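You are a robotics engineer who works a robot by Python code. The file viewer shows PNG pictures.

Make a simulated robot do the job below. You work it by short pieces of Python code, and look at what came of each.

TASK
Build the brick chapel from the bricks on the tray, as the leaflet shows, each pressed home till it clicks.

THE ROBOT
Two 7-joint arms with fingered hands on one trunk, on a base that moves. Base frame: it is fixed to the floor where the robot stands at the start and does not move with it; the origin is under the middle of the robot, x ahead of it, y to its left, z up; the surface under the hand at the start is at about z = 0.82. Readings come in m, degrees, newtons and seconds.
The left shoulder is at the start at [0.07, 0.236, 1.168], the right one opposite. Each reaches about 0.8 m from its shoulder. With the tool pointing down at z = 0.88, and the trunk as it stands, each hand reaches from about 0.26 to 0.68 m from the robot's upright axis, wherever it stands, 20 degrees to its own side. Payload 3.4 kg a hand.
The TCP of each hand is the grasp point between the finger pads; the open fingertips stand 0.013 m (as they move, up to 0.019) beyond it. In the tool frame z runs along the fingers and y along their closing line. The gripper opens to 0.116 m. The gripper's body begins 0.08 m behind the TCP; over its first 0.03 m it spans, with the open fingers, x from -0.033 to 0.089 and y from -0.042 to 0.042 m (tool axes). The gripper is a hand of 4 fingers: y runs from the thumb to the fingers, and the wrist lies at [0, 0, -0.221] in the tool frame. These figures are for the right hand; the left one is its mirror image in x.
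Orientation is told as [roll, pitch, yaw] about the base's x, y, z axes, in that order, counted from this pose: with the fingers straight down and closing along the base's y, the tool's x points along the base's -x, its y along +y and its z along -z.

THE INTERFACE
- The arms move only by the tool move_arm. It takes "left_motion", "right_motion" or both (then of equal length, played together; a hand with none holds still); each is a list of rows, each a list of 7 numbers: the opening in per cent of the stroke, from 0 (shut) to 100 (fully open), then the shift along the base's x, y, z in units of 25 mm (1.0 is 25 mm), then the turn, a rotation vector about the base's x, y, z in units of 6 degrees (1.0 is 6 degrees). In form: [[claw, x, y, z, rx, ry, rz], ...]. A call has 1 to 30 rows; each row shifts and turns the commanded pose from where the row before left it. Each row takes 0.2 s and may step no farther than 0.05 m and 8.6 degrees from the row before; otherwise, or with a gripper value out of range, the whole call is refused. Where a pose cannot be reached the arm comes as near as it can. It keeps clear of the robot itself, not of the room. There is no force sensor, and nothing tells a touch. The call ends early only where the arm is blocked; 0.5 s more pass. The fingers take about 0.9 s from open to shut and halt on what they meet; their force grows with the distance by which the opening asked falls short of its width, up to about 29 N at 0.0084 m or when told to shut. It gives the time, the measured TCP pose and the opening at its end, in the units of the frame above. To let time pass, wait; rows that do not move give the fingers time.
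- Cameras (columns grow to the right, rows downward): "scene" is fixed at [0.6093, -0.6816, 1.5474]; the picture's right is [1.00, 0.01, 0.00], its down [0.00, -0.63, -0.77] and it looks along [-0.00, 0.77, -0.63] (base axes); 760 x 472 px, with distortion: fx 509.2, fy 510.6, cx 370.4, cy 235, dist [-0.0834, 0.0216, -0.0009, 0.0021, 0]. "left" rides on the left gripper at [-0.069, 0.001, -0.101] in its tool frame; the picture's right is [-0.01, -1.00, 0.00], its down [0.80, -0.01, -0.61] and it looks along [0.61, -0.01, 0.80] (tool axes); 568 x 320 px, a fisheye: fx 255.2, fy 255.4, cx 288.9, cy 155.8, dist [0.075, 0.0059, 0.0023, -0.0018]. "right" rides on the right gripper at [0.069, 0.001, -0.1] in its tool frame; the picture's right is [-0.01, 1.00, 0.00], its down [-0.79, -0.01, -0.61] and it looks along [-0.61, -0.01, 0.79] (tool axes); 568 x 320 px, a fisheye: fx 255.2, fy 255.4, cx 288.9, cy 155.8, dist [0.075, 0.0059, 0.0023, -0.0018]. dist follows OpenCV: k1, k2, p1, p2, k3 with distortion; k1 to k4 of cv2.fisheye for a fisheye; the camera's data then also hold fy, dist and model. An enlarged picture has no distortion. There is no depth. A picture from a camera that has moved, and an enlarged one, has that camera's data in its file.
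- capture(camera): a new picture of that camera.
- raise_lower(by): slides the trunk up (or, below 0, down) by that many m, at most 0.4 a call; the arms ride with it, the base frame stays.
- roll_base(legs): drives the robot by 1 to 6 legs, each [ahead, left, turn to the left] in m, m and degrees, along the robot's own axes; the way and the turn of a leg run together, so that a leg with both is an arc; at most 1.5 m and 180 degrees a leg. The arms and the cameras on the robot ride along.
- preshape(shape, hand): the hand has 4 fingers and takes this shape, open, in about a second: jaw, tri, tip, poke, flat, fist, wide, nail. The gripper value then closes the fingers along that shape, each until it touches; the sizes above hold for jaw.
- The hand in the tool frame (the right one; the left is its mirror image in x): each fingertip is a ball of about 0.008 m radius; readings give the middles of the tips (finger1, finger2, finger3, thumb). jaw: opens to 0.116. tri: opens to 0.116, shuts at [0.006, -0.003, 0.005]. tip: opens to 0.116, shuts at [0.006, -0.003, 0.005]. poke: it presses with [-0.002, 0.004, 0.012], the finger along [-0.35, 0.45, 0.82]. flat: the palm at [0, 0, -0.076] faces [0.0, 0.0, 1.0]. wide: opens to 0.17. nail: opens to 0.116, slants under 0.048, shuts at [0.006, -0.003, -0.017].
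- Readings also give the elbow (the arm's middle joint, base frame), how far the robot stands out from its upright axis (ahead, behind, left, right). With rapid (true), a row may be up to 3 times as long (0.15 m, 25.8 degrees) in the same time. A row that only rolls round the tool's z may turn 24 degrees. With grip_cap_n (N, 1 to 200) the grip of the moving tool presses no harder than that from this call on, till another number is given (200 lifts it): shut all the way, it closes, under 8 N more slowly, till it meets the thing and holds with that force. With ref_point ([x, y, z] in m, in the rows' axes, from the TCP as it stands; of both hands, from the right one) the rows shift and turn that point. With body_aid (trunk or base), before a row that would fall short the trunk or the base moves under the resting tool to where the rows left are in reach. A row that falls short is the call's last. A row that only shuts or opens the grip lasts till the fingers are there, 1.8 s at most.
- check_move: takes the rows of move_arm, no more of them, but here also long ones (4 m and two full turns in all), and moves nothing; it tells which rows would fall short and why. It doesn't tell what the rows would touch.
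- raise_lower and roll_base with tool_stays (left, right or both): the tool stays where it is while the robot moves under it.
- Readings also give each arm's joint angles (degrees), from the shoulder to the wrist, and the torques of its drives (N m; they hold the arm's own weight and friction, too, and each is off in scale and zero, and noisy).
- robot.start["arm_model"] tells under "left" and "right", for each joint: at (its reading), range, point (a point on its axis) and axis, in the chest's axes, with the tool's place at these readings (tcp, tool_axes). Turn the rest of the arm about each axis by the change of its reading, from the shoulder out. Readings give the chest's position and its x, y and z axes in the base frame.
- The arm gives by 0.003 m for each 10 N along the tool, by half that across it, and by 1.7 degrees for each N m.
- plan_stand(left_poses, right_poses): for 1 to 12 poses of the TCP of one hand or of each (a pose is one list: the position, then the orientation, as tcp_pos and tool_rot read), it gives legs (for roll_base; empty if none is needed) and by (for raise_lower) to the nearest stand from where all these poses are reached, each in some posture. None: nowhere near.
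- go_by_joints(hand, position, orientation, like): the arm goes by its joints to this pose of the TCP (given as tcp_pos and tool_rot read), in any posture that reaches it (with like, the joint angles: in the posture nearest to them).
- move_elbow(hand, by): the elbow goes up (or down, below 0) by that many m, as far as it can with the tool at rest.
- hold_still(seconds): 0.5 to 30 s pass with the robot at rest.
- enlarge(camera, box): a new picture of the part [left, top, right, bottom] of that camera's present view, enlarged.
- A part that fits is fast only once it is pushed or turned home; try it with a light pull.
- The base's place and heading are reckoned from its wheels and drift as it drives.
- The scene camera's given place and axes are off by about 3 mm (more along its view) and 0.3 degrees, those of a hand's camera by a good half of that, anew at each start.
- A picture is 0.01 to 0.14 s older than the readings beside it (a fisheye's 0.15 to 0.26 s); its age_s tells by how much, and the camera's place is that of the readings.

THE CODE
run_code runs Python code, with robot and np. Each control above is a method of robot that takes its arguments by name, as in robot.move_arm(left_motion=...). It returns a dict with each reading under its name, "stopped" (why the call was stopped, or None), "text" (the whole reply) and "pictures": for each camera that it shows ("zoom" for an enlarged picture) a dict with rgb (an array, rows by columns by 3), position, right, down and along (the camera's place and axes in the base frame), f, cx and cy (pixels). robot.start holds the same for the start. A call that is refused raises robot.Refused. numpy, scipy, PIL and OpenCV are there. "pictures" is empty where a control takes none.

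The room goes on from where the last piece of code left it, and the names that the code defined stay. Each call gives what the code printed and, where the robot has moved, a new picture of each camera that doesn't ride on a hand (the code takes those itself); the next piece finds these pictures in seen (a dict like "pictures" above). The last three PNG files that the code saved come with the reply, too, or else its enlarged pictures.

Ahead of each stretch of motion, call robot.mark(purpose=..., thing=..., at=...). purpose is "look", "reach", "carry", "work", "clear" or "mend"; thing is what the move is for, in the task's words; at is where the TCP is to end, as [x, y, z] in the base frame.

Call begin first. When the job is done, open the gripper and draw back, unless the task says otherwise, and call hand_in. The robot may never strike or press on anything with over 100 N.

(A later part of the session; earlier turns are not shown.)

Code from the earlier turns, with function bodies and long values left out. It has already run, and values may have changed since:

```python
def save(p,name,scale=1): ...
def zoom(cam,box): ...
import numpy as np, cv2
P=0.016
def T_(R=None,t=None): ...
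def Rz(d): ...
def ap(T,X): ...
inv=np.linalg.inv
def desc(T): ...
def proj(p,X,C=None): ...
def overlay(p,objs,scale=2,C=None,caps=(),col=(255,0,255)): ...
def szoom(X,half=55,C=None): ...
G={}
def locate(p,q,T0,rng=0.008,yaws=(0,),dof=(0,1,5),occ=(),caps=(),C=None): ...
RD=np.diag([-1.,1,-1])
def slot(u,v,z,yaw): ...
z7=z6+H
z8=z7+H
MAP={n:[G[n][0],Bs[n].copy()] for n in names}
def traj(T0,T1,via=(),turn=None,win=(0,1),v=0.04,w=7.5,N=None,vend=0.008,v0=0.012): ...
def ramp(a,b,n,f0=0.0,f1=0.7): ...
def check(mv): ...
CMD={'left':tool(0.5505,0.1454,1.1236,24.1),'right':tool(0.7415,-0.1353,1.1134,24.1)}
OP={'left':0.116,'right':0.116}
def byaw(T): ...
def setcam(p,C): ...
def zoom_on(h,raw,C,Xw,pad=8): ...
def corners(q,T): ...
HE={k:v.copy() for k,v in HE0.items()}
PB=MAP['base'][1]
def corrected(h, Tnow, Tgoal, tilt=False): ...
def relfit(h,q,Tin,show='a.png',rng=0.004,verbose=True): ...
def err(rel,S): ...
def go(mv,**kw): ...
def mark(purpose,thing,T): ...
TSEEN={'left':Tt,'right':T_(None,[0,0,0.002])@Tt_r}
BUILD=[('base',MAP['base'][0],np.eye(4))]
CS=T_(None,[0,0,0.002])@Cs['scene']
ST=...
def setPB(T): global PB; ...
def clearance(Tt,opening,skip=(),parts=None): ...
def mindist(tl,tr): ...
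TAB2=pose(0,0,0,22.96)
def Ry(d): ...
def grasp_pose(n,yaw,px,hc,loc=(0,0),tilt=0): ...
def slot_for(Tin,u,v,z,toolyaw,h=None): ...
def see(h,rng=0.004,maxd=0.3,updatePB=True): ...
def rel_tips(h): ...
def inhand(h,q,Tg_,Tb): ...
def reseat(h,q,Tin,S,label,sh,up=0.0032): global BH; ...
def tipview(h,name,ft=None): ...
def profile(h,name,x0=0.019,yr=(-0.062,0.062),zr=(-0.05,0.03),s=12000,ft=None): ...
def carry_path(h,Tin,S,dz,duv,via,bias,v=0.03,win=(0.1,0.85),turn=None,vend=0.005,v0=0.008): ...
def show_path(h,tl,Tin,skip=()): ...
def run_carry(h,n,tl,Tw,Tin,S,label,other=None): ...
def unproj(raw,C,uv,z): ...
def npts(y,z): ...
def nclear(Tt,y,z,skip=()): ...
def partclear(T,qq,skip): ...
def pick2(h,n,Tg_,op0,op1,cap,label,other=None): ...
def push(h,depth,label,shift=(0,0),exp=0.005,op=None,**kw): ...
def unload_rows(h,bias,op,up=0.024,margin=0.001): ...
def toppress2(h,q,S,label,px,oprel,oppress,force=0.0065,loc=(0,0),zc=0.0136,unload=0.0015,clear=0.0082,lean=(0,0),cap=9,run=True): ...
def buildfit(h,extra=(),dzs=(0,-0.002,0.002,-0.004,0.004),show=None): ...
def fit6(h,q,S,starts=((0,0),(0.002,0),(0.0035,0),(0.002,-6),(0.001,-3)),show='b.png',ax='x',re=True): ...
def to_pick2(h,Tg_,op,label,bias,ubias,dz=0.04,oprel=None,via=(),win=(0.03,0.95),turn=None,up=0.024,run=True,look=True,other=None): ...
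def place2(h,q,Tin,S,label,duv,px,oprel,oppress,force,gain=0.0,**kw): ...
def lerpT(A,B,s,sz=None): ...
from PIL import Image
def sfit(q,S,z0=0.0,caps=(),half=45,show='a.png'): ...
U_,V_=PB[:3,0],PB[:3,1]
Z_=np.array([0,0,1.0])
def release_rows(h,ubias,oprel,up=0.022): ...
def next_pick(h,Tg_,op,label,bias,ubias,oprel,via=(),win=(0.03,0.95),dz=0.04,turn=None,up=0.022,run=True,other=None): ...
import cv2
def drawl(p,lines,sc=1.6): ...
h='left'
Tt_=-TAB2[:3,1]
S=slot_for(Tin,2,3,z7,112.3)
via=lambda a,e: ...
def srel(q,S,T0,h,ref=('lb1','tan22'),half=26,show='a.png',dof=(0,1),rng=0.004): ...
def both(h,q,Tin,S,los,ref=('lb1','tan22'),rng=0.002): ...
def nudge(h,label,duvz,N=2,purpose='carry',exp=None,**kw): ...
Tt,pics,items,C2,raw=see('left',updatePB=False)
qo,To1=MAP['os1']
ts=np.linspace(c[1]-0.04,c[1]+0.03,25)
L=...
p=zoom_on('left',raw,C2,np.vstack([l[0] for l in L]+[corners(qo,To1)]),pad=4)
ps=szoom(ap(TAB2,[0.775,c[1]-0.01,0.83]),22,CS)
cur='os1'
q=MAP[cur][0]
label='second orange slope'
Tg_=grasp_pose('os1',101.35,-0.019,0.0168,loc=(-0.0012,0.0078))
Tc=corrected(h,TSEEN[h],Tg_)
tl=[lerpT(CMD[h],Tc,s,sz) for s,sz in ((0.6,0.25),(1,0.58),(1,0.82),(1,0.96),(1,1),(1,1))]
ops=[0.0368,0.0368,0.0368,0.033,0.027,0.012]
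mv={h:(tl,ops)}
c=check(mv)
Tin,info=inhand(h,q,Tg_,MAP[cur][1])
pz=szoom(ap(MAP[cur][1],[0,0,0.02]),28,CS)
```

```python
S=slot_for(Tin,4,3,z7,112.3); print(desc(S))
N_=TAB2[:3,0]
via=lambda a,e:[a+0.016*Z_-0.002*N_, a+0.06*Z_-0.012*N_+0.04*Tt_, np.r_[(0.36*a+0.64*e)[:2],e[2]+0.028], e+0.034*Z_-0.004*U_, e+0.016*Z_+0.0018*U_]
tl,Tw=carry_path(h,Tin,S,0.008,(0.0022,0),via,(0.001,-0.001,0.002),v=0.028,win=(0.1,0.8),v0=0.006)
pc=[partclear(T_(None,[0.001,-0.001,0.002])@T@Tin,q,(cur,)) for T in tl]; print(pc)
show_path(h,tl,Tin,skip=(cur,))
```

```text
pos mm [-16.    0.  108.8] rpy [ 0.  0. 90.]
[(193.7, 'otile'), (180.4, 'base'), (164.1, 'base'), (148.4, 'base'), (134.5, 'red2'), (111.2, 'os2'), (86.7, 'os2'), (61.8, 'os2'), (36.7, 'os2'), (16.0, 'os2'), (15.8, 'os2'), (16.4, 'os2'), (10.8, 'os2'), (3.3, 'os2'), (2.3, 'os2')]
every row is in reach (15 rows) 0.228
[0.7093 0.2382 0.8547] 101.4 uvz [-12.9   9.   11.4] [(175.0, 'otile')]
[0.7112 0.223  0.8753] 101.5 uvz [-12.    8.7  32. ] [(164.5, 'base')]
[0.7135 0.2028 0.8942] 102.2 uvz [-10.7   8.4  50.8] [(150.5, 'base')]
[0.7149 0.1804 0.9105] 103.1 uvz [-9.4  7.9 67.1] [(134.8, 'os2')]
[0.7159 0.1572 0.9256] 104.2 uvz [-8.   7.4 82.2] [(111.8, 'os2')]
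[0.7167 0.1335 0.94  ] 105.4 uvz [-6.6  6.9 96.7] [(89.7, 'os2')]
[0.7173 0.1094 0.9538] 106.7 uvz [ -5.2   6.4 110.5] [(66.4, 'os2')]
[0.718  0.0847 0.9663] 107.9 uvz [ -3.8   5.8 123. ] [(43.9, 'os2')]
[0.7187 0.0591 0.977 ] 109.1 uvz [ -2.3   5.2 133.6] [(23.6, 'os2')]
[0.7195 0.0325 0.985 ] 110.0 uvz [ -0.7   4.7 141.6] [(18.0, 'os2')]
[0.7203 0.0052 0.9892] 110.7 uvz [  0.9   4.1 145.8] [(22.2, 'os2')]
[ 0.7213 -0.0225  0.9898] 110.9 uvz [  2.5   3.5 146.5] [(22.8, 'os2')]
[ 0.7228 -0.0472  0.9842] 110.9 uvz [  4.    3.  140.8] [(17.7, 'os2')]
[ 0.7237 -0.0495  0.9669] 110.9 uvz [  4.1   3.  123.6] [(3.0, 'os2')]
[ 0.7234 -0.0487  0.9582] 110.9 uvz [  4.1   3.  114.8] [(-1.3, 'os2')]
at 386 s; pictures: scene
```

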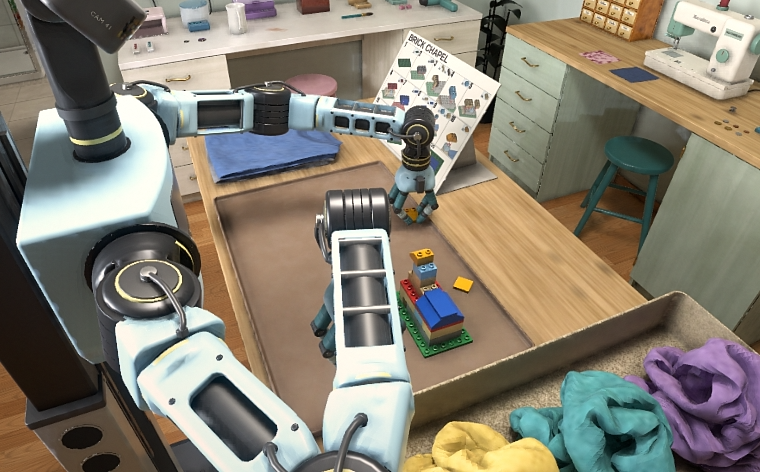

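```python
via=lambda a,e:[a+0.016*Z_-0.002*N_, a+0.06*Z_-0.012*N_+0.04*Tt_, np.r_[(0.33*a+0.67*e)[:2],e[2]+0.008], e+0.012*Z_-0.016*U_]
tl,Tw=carry_path(h,Tin,S,0.025,(0.002,0),via,(0.001,-0.001,0.002),v=0.028,win=(0.1,0.8),v0=0.006,vend=0.004)
pc=[partclear(T_(None,[0.001,-0.001,0.002])@T@Tin,q,(cur,)) for T in tl]; print(pc)
print([np.round((inv(PB)@T_(None,[0.001,-0.001,0.002])@T@Tin)[:3,3]/[P,P,1e-3]+[5,3,0],1).tolist() for T in tl[-5:]])
if min(a for a,b in pc[:-1])>5:
    if cur not in G: G[cur]=[q,MAP[cur][1]]
    Tg,Tin,rel=run_carry(h,cur,tl,Tw,Tin,S,label)
```

```text
[(194.1, 'otile'), (182.2, 'base'), (166.7, 'base'), (150.8, 'base'), (136.9, 'base'), (117.9, 'os2'), (93.9, 'os2'), (70.3, 'os2'), (46.4, 'os2'), (22.9, 'os2'), (10.5, 'os2'), (12.2, 'os2'), (11.2, 'os2'), (5.9, 'os2'), (2.8, 'os2')]
[[0.1, 4.3, 142.4], [1.6, 3.7, 144.3], [2.9, 3.2, 143.3], [3.8, 3.0, 138.0], [4.1, 3.0, 133.8]]
left t=390.3 rows 15 read-cmd mm [0.3 0.5 1.8] deg [-0.3  0.1 -0.2] open 0.0252 q [85.6, -7.2, -76.2, 58.9, -101.1, 99.6, 61.1]
build {'n': 1248, 'med': 0.054, 'inl': 0.84} tcp-cmd mm [ 1.53 -1.61  2.05] rot [-0.25 -0.02 -0.2 ]
held {'n': 246, 'med': 0.036, 'inl': 0.92} in hand pos mm [  9.15   0.34 -21.46] rpy [ -0.13  -0.13 -88.92]
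off slot (u,v,z) mm [ 2.72  0.18 24.9 ] rot deg [ 0.06 -0.37 -0.36]
[13.21, -0.28, 4.69, 1.7, -0.06, -0.06, -0.04] [[-0.0187, 0.0224, 0.0043], [0.0191, 0.0112, 0.0024], [0.0187, -0.0109, 0.0025], [-0.0189, -0.0204, 0.0039]]
at 390 s; pictures: scene, a.png
```

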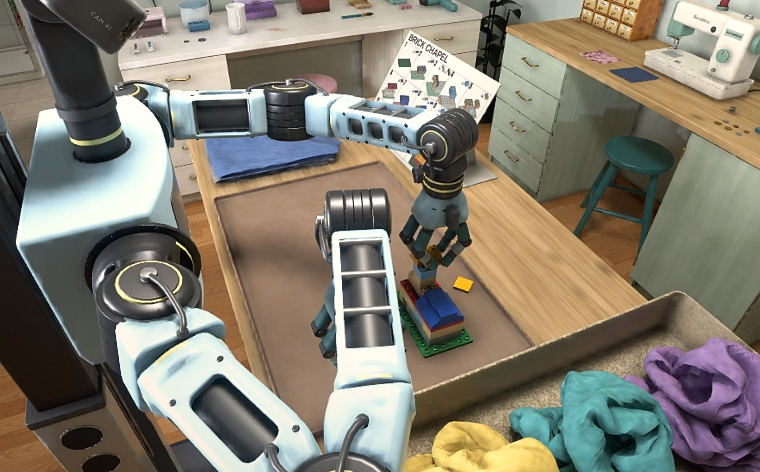

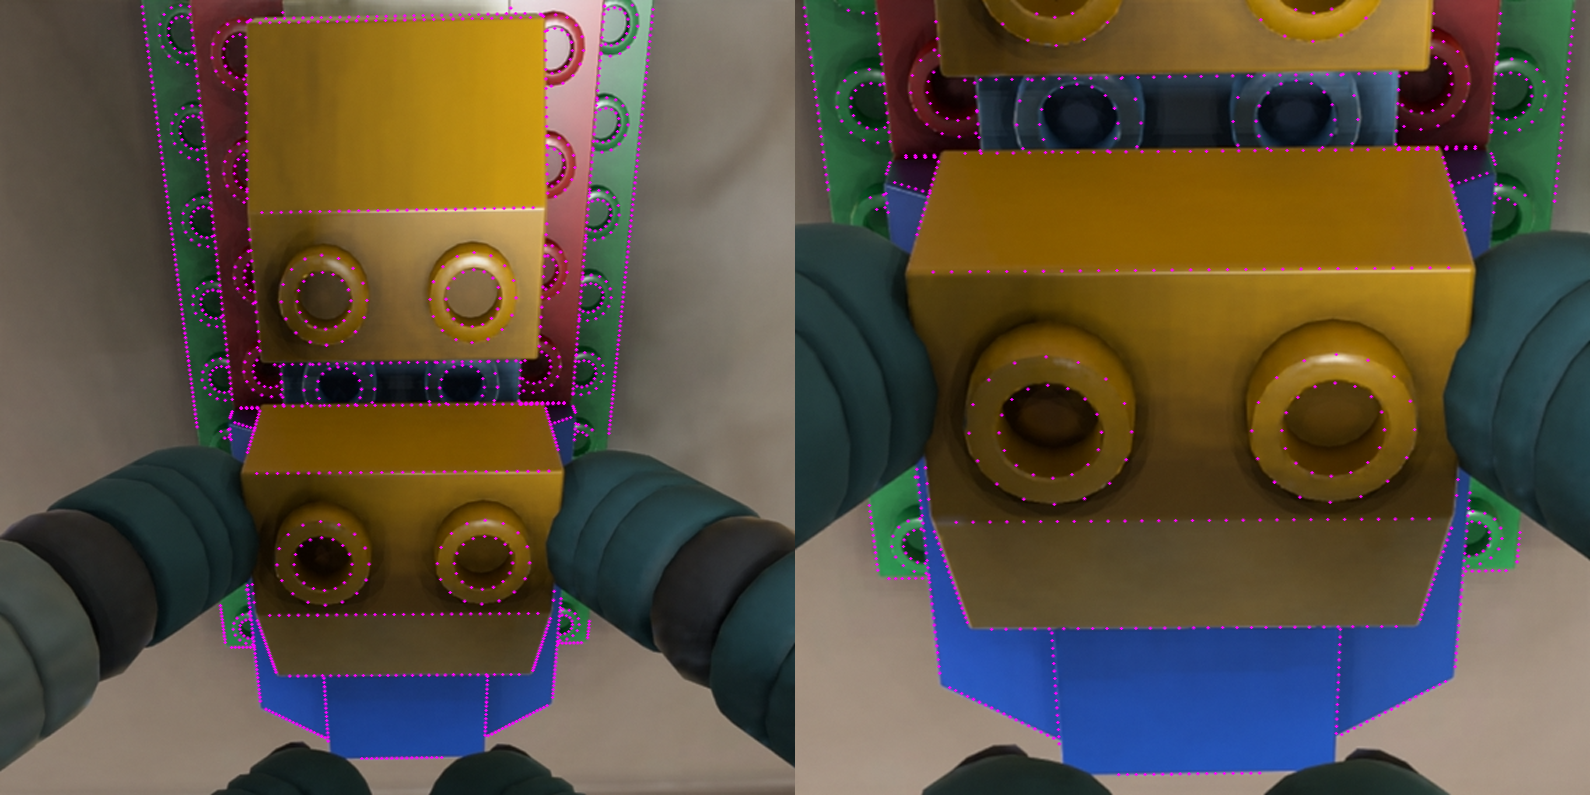

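```python
A=CMD[h]; piv=ap(A@Tin,[0,0.008,0])
def rotabout(A,piv,deg): 
    R=Rz(deg); return T_(R,piv-R@piv)@A
tl=[T_(None,PB[:3,:3]@(np.array(s)*1e-3))@rotabout(A,piv,yw) for s,yw in (((-0.2,-0.1,-5),0.15),((-0.6,-0.2,-12),0.3),((-1.3,-0.3,-17.5),0.3),((-1.6,-0.3,-20.2),0.3))]
mark('carry',label,tl[-1]); go({h:(tl,OP[h])})
Tg,Tin,rel,_=relfit(h,q,Tin,rng=0.002,dzs=(0,0.0015,-0.0015)); d,r_=err(rel,S); print(ST[h+'_joint torques'])
```

```text
left t=391.4 rows 4 read-cmd mm [-1.4  0.4  3.8] deg [-0.4  0.1 -0.1] open 0.0252 q [83.7, -6.5, -77.5, 59.9, -102.0, 97.9, 61.9]
build {'n': 1453, 'med': 0.047, 'inl': 0.89} tcp-cmd mm [ 0.8  -0.78  3.79] rot [-0.25  0.03  0.03]
held {'n': 212, 'med': 0.037, 'inl': 0.95} in hand pos mm [  8.99   0.34 -21.5 ] rpy [ -0.45  -0.23 -89.05]
off slot (u,v,z) mm [ 0.24 -0.49  6.41] rot deg [ 0.1  -0.67  0.04]
[13.2, -0.26, 4.45, 1.38, -0.09, -0.13, -0.05]
at 391 s; pictures: scene, a.png
```

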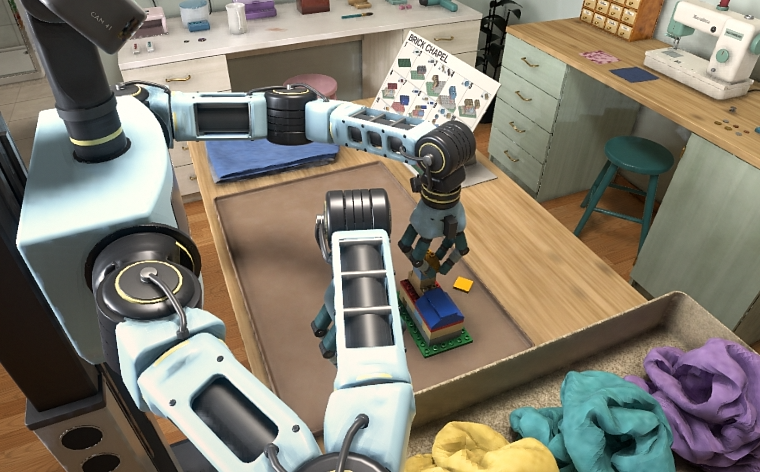

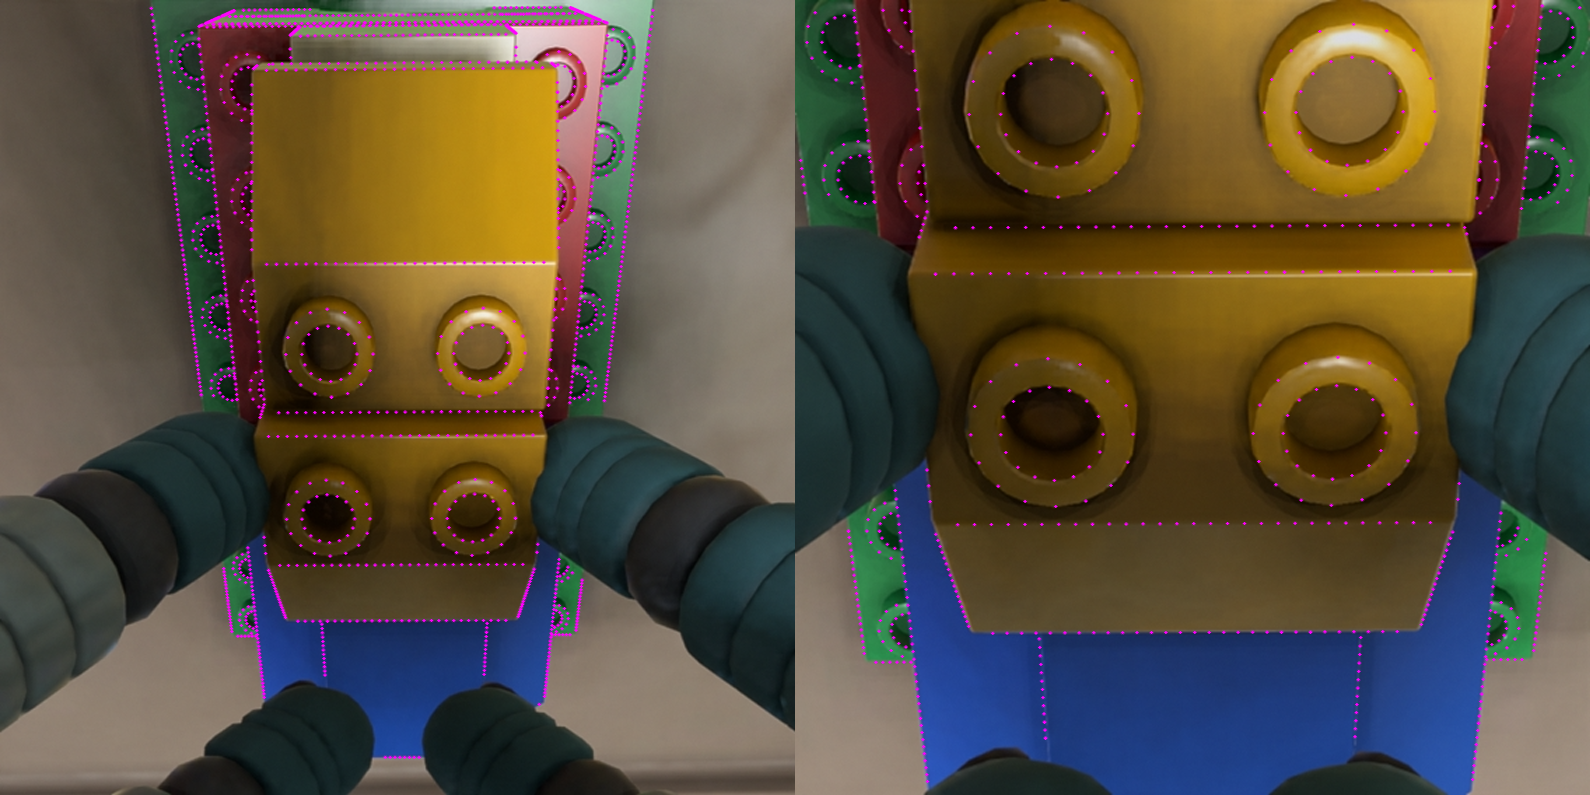

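```python
A=CMD[h]
tl=[T_(None,PB[:3,:3]@(np.array(s)*1e-3))@A for s in ((0.1,0.55,-1.6),(0.1,0.55,-3.6),(0.1,0.55,-5.0))]
mark('carry',label,tl[-1]); go({h:(tl,OP[h])}); TSEEN[h]=T_(None,[0,0,0.0013])@TSEEN[h]
Tg,Tin,rel,_=relfit(h,q,Tin,rng=0.002,dzs=(0,0.0015,-0.0015)); d,r_=err(rel,S); print(ST[h+'_joint torques'])
```

```text
left t=392.1 rows 3 read-cmd mm [-1.3 -0.2  6.1] deg [-0.3 -0.  -0.2] open 0.0253 q [83.4, -6.6, -77.8, 59.6, -102.2, 97.5, 61.7]
build {'n': 1238, 'med': 0.045, 'inl': 0.86} tcp-cmd mm [ 1.03 -1.35  4.69] rot [-0.21  0.03  0.03]
held {'n': 205, 'med': 0.035, 'inl': 0.98} in hand pos mm [  9.28   0.35 -21.19] rpy [  0.43  -0.31 -89.13]
off slot (u,v,z) mm [0.65 0.06 2.63] rot deg [ 0.21  0.25 -0.05]
[11.27, -0.28, 3.48, 1.27, 0.02, -0.07, -0.1]
at 392 s; pictures: scene, a.png
```

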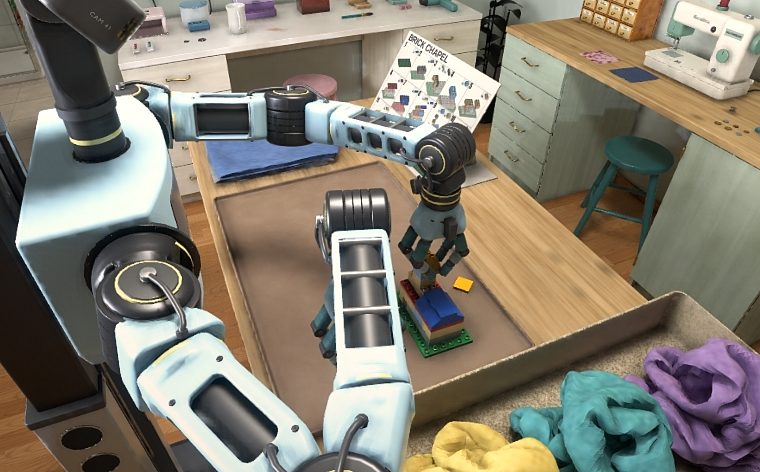

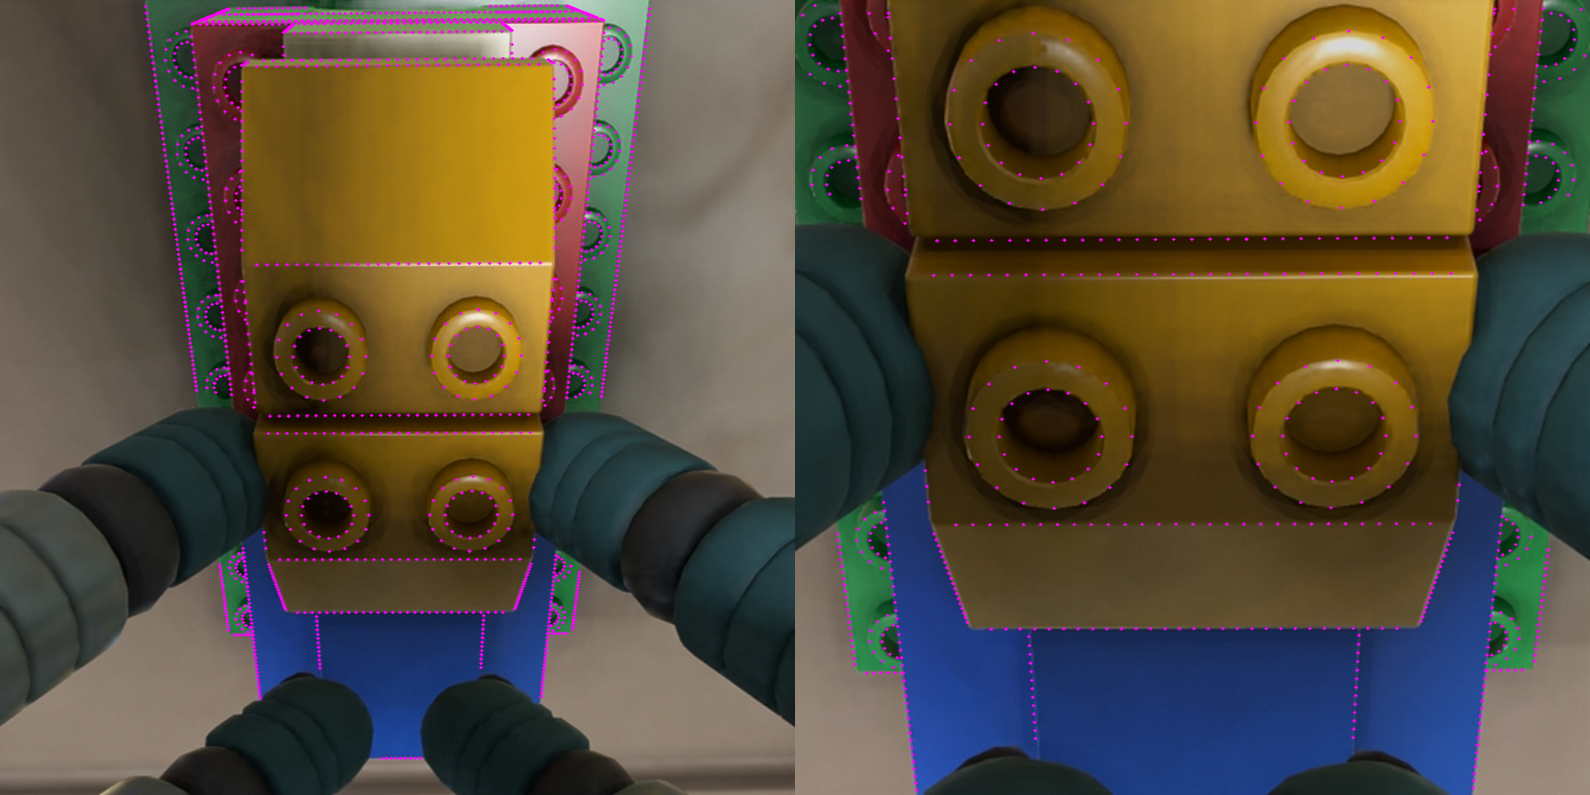

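```python
push(h,0.0068,label,shift=(-0.0004,0),exp=0.0033,op=0.008,grip_cap_n=11)
Tg,T,d,r_=fit6(h,q,S,starts=((0,0),(0.0015,0),(0.003,0)))
print('in hand',desc(inv(T_(RD))@T))
pz=szoom(ap(PB@S,[0,0,0.0]),26,CS); save(pz,'s.png',1.4)
```

```text
left t=392.8 rows 3 read-cmd mm [-2.3 -1.6  8.5] deg [-0.   0.  -0.3] open 0.0243 q [83.0, -6.5, -78.2, 59.7, -102.5, 97.1, 61.7]
build {'n': 1359, 'med': 0.101, 'inl': 0.75} 0.002 tcp-cmd mm [ 0.52 -1.48  7.41] rot [-0.07 -0.12 -0.03]
{'n': 193, 'med': 0.025, 'inl': 0.96} off slot (u,v,z) mm [ 0.68  0.08 -0.3 ] rot deg [-0.04 -0.7  -0.07]
[7.7, -0.43, 0.93, 0.22, 0.27, 0.33, -0.08] [[-0.0187, 0.0218, 0.0042], [0.0183, 0.0077, 0.0005], [0.0183, -0.0062, 0.0001], [-0.0189, -0.0204, 0.0039]]
in hand pos mm [  8.75  -0.12 -20.04] rpy [ -0.59   0.13 -89.1 ]
at 393 s; pictures: scene, b.png, s.png
```

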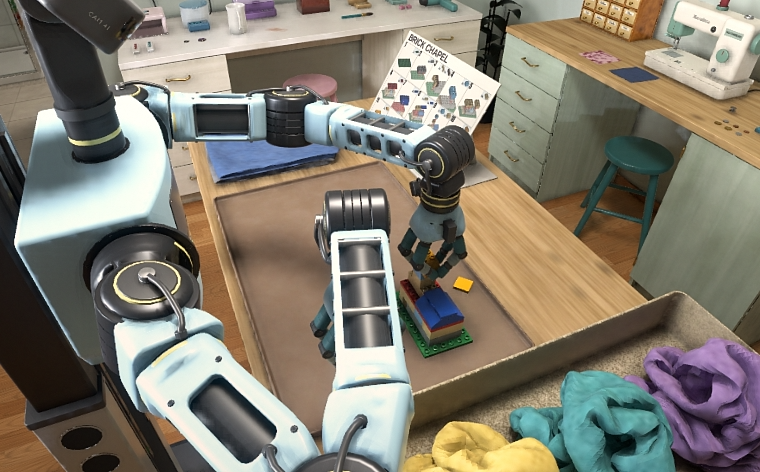

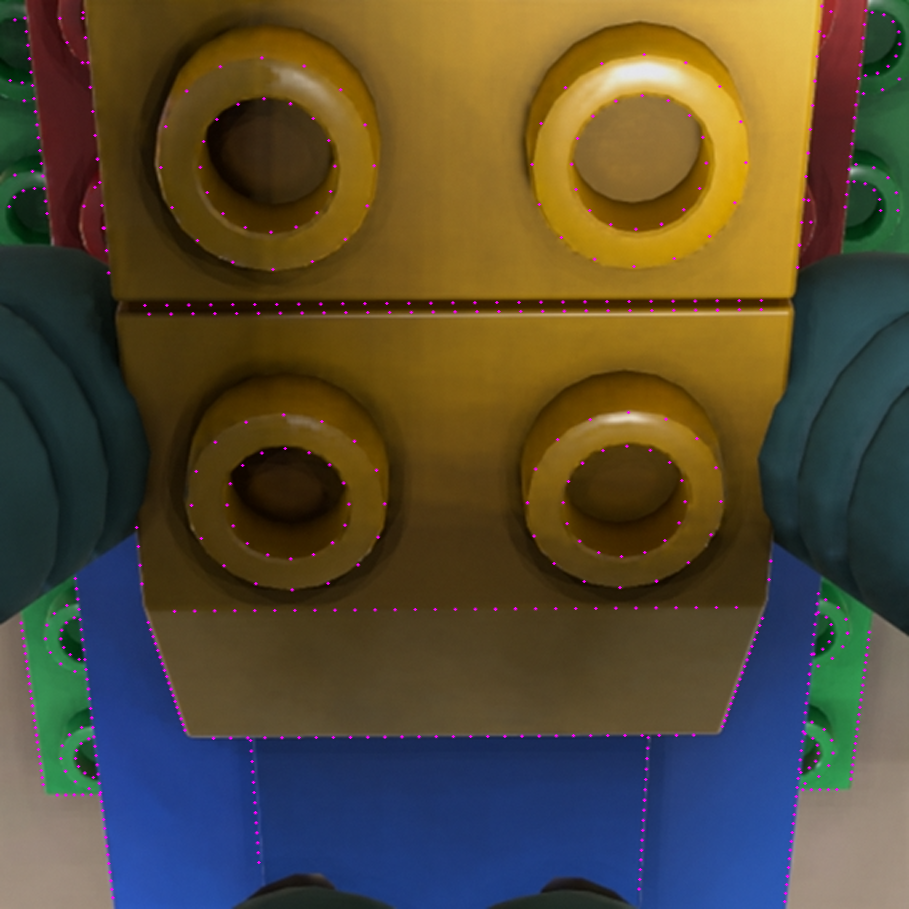

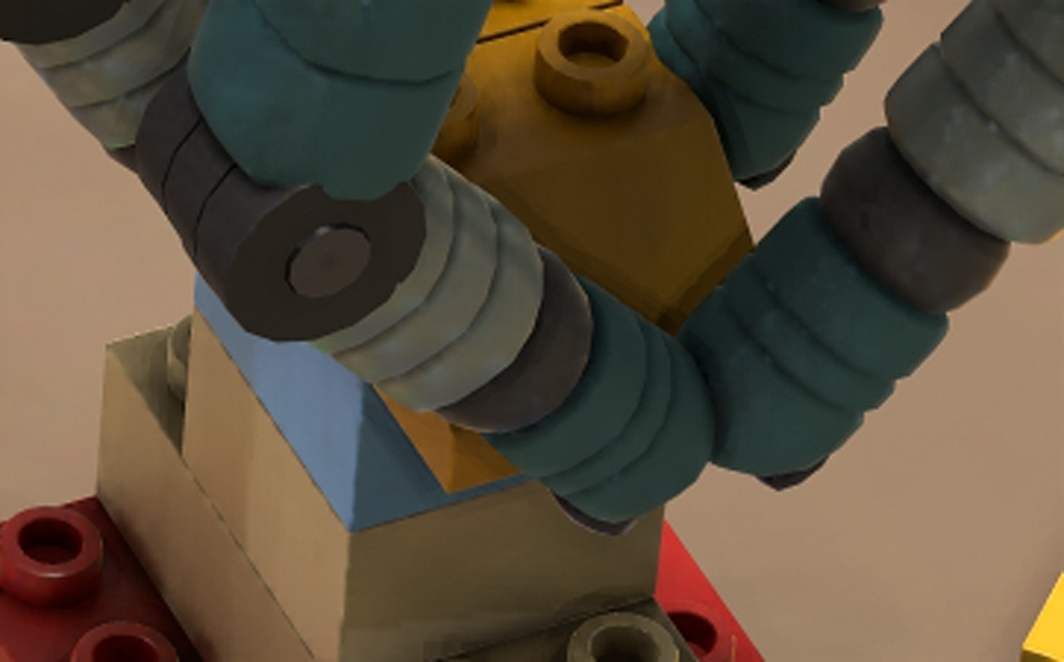

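```python
BUILD.append((cur,q,S)); setPB(PB)
tr,opr=release_rows(h,(0.0008,-0.001,0.003),0.046,up=0.026); a=tr[-1]
tw=ap(PB@slot(3,3,z8,0),[0,0,0])
Tp=T_(Rz(112.3)@RD,np.r_[(tw-0.215*U_)[:2],1.035])
t2=traj(a,Tp,via=[a[:3,3]+[0,0,0.012]],v0=0.018)
tr+=t2; opr+=ramp(0.046,0.09,len(t2),0.1,0.8)
print([float(clearance(T,o)[0][0]) for T,o in zip(tr,opr)],desc(Tp))
mv={h:(tr,opr)}; c=check(mv); print(c); assert c.startswith('every')
mark('clear',label,Tp); go(mv)
Tp_,Tb_=sfit(MAP['os1'][0],BUILD[-1][2],half=34)
rawL=robot.capture(camera='left')['pictures']['left']; save(rawL,'l.png',2)
qo,To=MAP['otile']; ps=szoom(To[:3,3],34,CS); setcam(ps,CS)
T2,info=locate(ps,qo,To,0.003,dof=(0,1,5)); print(info,desc(To),desc(T2))
c=(inv(TAB2)@T2)[:3,3]; ts=np.linspace(c[1]-0.05,c[1]+0.04,25)
L=[(ap(TAB2,np.c_[np.full(25,n_),ts,np.full(25,z)]),col) for n_,z,col in ((0.780,0.822,(0,255,0)),(0.785,0.831,(255,255,0)),(0.790,0.831,(0,255,255)),(0.795,0.831,(255,0,0)))]
Image.fromarray(drawl(ps,L)).save('b.png')
```

```text
unload [-0.3 -0.5  4.4]
[-0.7, 6.8, 6.8, 12.8, 22.8, 31.9, 41.2, 63.4, 94.1, 124.6, 149.2, 166.3, 176.4] pos mm [ 633.19  174.75 1035.  ] rpy [180.    0.  -67.7]
every row is in reach (13 rows)
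left t=396.6 rows 13 read-cmd mm [-1.  -1.1  1.3] deg [ 0.3  0.1 -0.2] open 0.0881 q [92.7, 36.5, -77.6, 90.8, -87.8, 104.0, 52.8]
plate moved pos mm [-0.53  0.29  0.  ] rpy [0.   0.   0.09] {'n': 818, 'med': 0.124, 'inl': 0.68}
{'n': 287, 'med': 0.138, 'inl': 0.81} z only: off slot (u,v,z) mm [-0.    0.    0.16] rot deg [ 0.  0. -0.]
{'n': 186, 'med': 0.115, 'inl': 0.66} pos mm [802.22  31.33 822.  ] rpy [  0.     0.   -26.83] pos mm [802.23  31.39 822.  ] rpy [  0.     0.   -26.69]
at 397 s; pictures: scene, a.png, l.png, b.png
```

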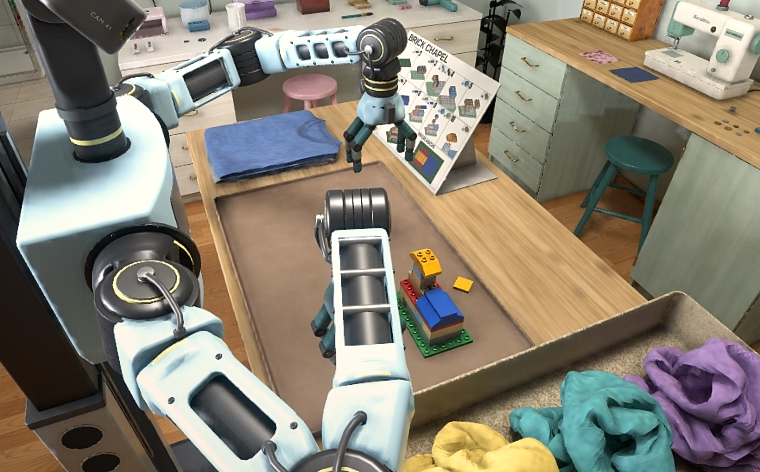

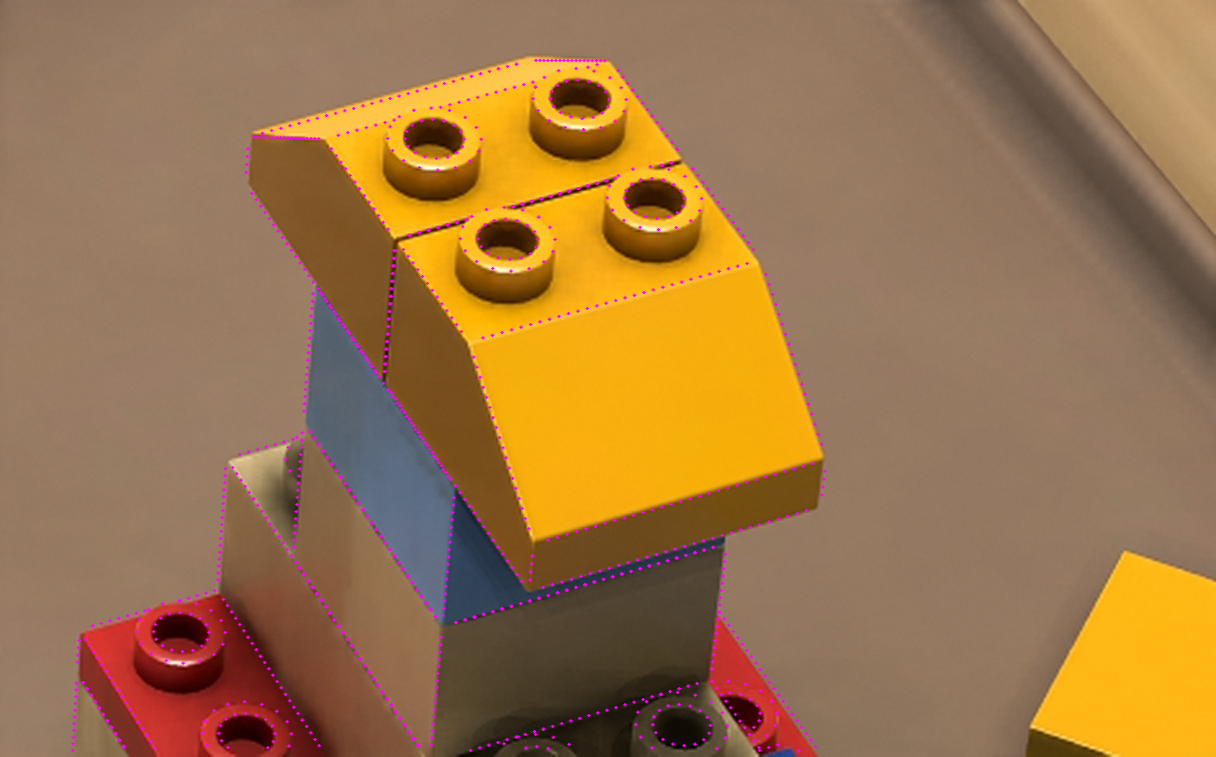

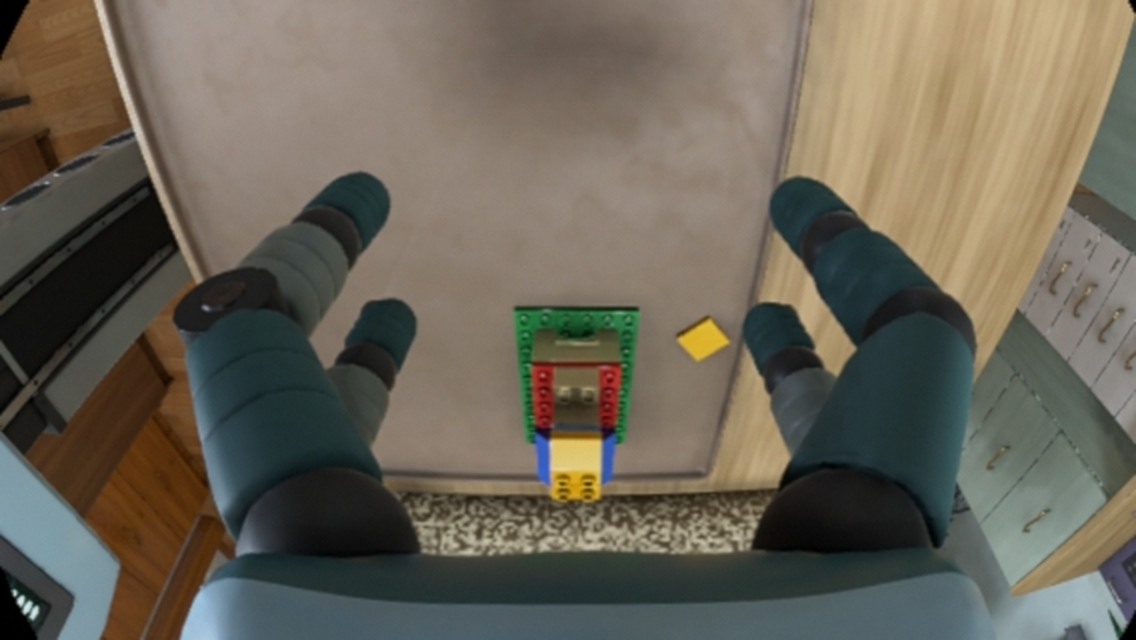

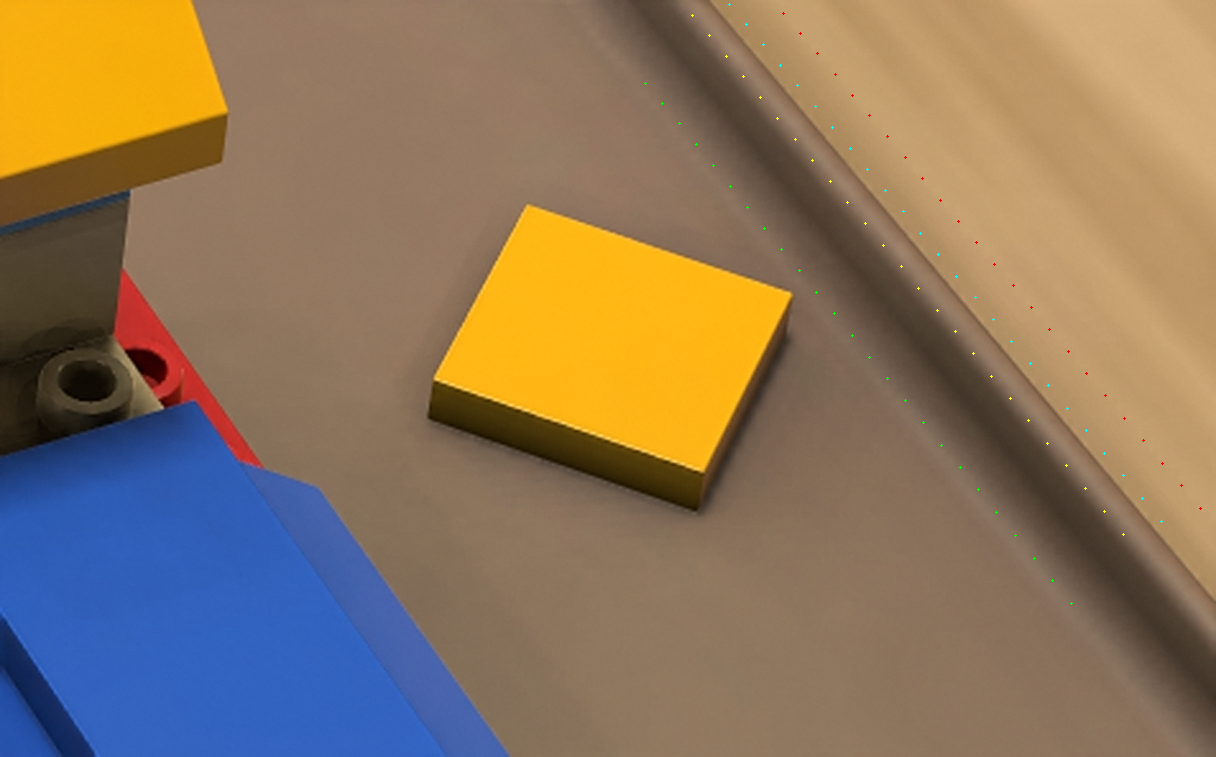

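```python
h='right'; cur='otile'; q=MAP[cur][0]; label='orange tile'; MAP[cur][1]=T2
KT=np.array([-0.019,0,-0.0153])
def tile_pose(zc,tilt=10,psi=153.3,ox=0.0,oy=0.0):
    R=Rz(psi)@RD@Ry(tilt); c=MAP['otile'][1][:3,3]+[0,0,zc]+(Rz(psi)@RD)@np.array([ox,oy,0])
    return T_(R,c-R@KT)
Tt=tile_pose(0.0126); print(desc(Tt))
for x in (-0.019,0.019):
    for y in (-0.021,0.021): print(x,y,np.round(ap(inv(TAB2)@Tt,[x,y,-0.0153]),4))
print(nclear(Tt,0.021,-0.017,skip=('otile',)))
bias=np.array([-0.0015,-0.0015,0.0])
Th=T_(None,-bias)@tile_pose(0.032)
pv=lambda u,v,z: np.r_[ap(PB,[u,v,0])[:2],z]
tr=traj(CMD[h],Th,via=[pv(0.07,-0.03,0.975),pv(0.035,0.085,0.935),Th[:3,3]+[0,0,0.03]],win=(0.05,0.85),v0=0.012)
ops=ramp(0.116,0.0245,len(tr),0.0,0.6)
tz=lambda o: np.interp(o,[0.03,0.052,0.07,0.116],[-0.017,-0.011,0.003,0.005])
for T,o in zip(tr,ops): print(np.round(T[:3,3],3),round(o,3),nclear(T,o/2+0.008,tz(o),skip=())[:2])
print(check({h:(tr+[T_(None,-bias)@tile_pose(0.012)],ops+[0.0245])}),mindist(tr,[CMD['left']]))
```

```text
pos mm [821.32  21.79 822.83] rpy [180.  -10.  -26.7]
-0.019 -0.021 [ 0.7669 -0.2704  0.8346]
-0.019 0.021 [ 0.7349 -0.2976  0.8346]
0.019 -0.021 [ 0.7911 -0.299   0.8412]
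0.019 0.021 [ 0.7591 -0.3262  0.8412]
[(10.7, 'tan3'), (11.9, 'red2'), (12.0, 'gray2')]
[ 0.616 -0.231  0.984] 0.104 [(110.1, 'bs2'), (119.4, 'btile')]
[ 0.639 -0.209  0.982] 0.093 [(91.6, 'bs2'), (99.3, 'btile')]
[ 0.667 -0.183  0.979] 0.081 [(74.0, 'bs2'), (78.1, 'btile')]
[ 0.696 -0.158  0.976] 0.069 [(53.7, 'os1'), (65.6, 'btile')]
[ 0.724 -0.133  0.971] 0.057 [(39.2, 'os1'), (62.7, 'lb1')]
[ 0.752 -0.108  0.962] 0.046 [(27.3, 'os1'), (51.0, 'lb1')]
[ 0.78  -0.085  0.951] 0.034 [(32.3, 'os1'), (48.4, 'lb1')]
[ 0.804 -0.059  0.935] 0.025 [(27.8, 'os1'), (44.1, 'bs1')]
[ 0.818 -0.03   0.915] 0.025 [(21.7, 'os1'), (35.2, 'bs1')]
[ 0.821 -0.002  0.892] 0.025 [(19.1, 'os1'), (23.0, 'bs1')]
[0.822 0.017 0.872] 0.025 [(15.1, 'bs1'), (26.2, 'red2')]
[0.823 0.023 0.854] 0.025 [(16.1, 'red2'), (17.4, 'bs1')]
[0.823 0.023 0.842] 0.025 [(13.1, 'red2'), (14.2, 'tan3')]
every row is in reach (14 rows) 0.243
at 397 s; pictures: scene
```

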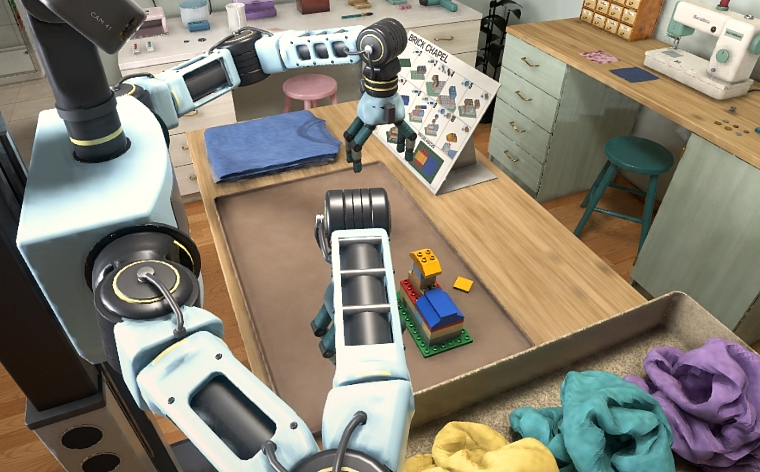

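```python
tr=traj(CMD[h],Th,via=[pv(0.075,-0.025,0.98),pv(0.04,0.105,0.945),Th[:3,3]+0.006*V_+[0,0,0.035]],win=(0.05,0.85),v0=0.012)
ops=ramp(0.116,0.0245,len(tr),0.0,0.6)
cl=[nclear(T,o/2+0.008,tz(o),skip=())[0][0] for T,o in zip(tr,ops)]; print(cl); assert min(cl)>10
mark('reach',label,Th)
r=robot.preshape(shape='nail',hand='right'); OP[h]=0.116; print(r['right_shape'],r['right_opening'])
mv={h:(tr,ops)}; c=check(mv); print(c); assert c.startswith('every')
go(mv,grip_cap_n=9)
print(ST['right_fingertips'])
Tt,pics,items,C2,raw=see(h,updatePB=False); save(raw,'r.png',2)
rawL=robot.capture(camera='left')['pictures']['left']
pz=zoom('left',[315,130,395,200]); save(pz,'l.png',1.5)
pz=szoom(ap(MAP[cur][1],[0.01,0,0.02]),40,CS); save(pz,'s.png',1.4)
```

```text
[109.8, 91.1, 75.1, 56.0, 44.4, 37.9, 42.9, 41.4, 33.3, 29.6, 21.5, 18.1, 13.1]
nail 0.1136
every row is in reach (13 rows)
right t=401.0 rows 13 read-cmd mm [-1.6  1.9  0.7] deg [-0.4  0.1 -0.2] open 0.0238 q [77.5, -2.2, -87.2, 36.6, -110.4, 82.2, 1.4]
[[0.0187, 0.0203, -0.0166], [-0.0189, 0.0202, -0.0176], [-0.0191, -0.0203, -0.0164], [0.0199, -0.021, -0.0168]]
seen ['otile'] med px 0.24 tcp-cmd mm [-1.08 -0.31 -1.15] rot [-0.11  0.05 -0.1 ] plate moved [0.76 0.4  0.27]
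at 401 s; pictures: scene, r.png, l.png, s.png
```

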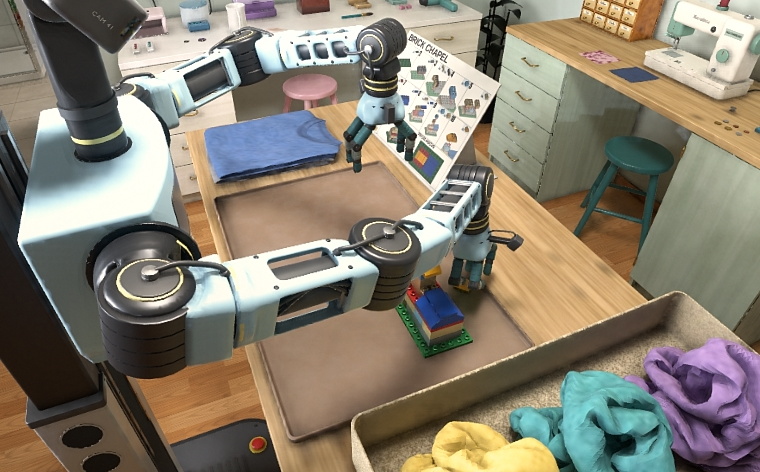

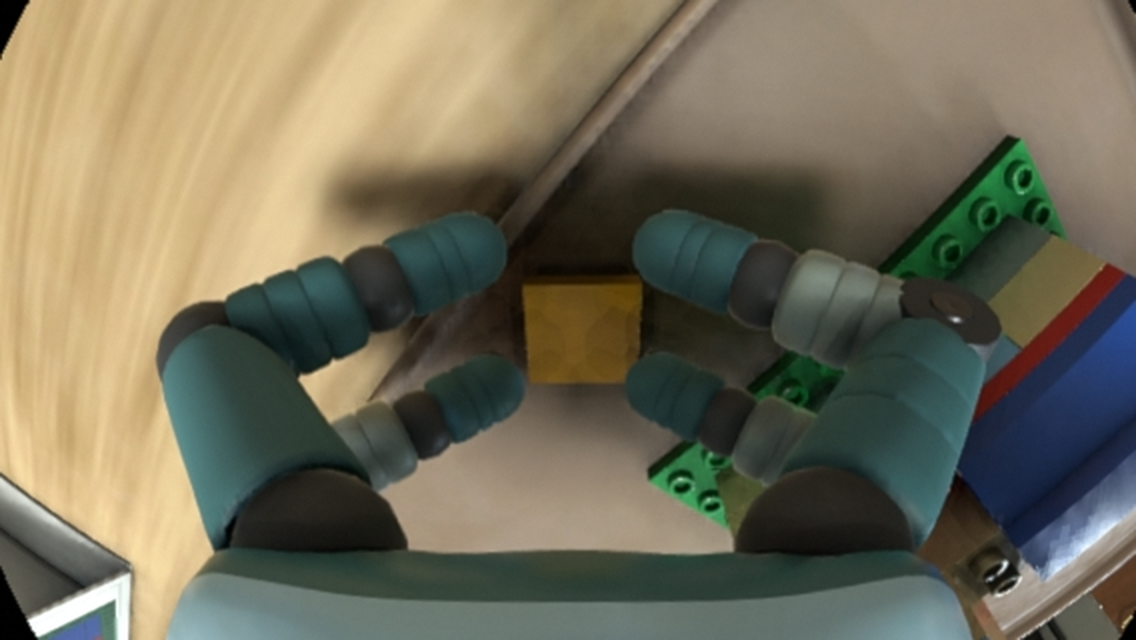

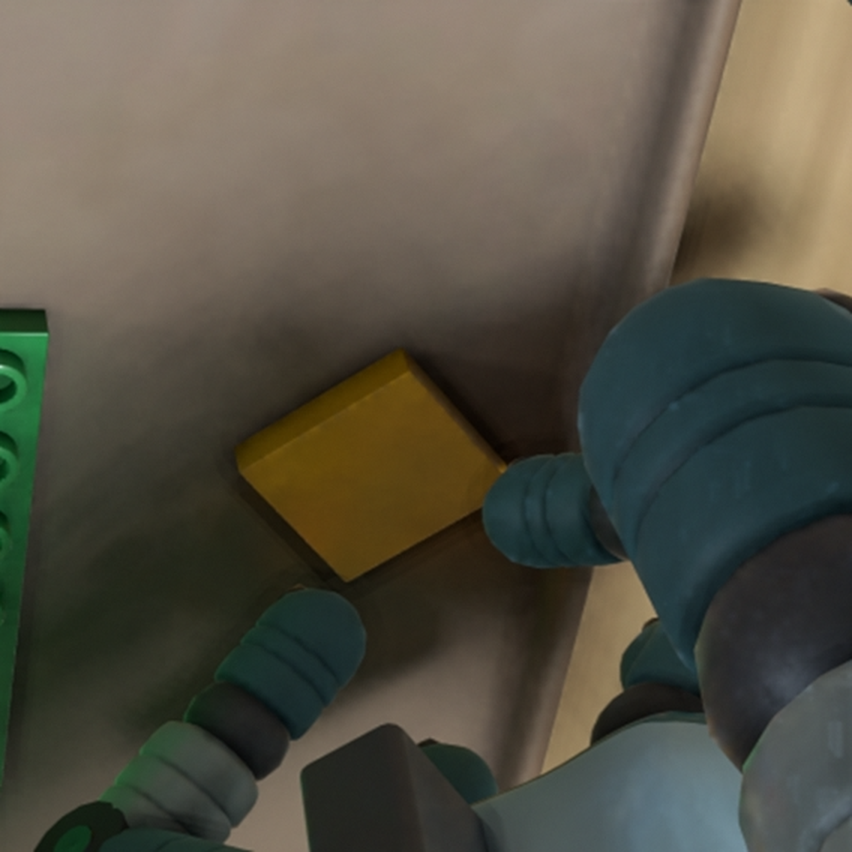

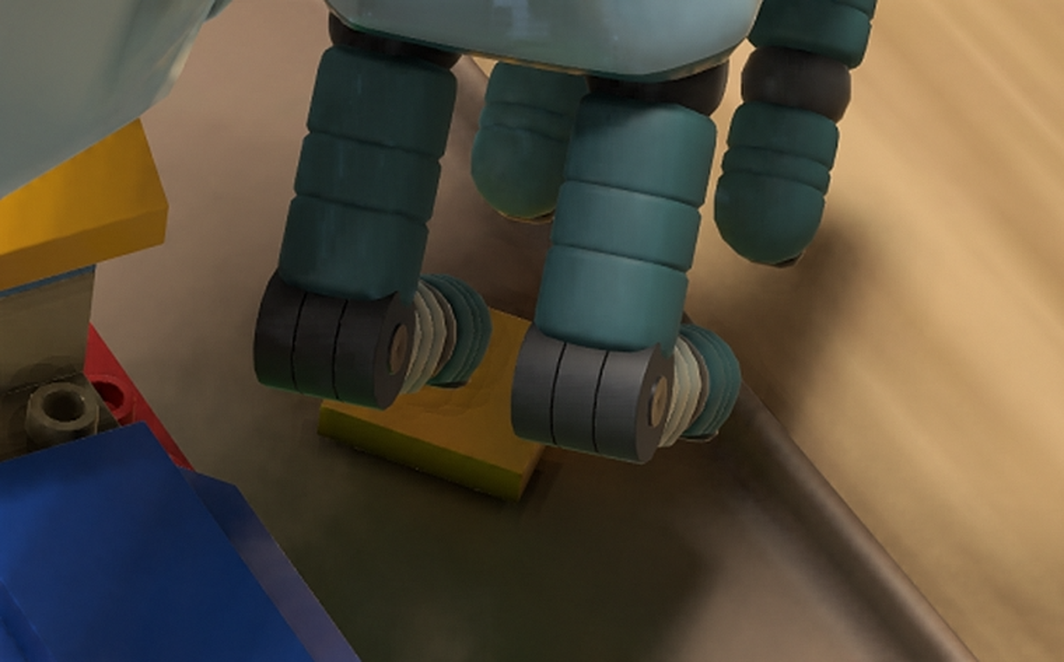

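```python
raw=robot.capture(camera=h)['pictures'][h]; C=HE[h]
Tin0=inv(TSEEN[h])@MAP[cur][1]
X=np.vstack([corners(q,Tin0),[[-0.019,y,z] for y in (-0.032,0.032) for z in (-0.024,-0.008)]])
p=zoom_on(h,raw,C,X,pad=3)
im=overlay(p,[(q,Tin0)],1.6); im=np.array(im)
th=np.linspace(0,2*np.pi,40)
for s in (-1,1):
    c0=np.array([-0.019,s*0.0203,-0.0153]); d=c0-C[:3,3]; d/=np.linalg.norm(d); e1=np.cross(d,[0,1,0]); e1/=np.linalg.norm(e1); e2=np.cross(d,e1)
    for a in proj(p,c0+0.008*(np.outer(np.cos(th),e1)+np.outer(np.sin(th),e2))): cv2.circle(im,(int((a[0]+0.5)*1.6),int((a[1]+0.5)*1.6)),1,(0,255,0),-1)
Image.fromarray(im).save('a.png')
print(desc(inv(tile_pose(0.032))@TSEEN[h]), 'tips mid',np.round(ap(inv(MAP[cur][1])@TSEEN[h],KT)*1e3,2))
```

```text
pos mm [-0.35 -1.25  1.11] rpy [-0.14  0.01  0.07] tips mid [-0.16  1.31 30.85]
at 401 s; pictures: a.png
```

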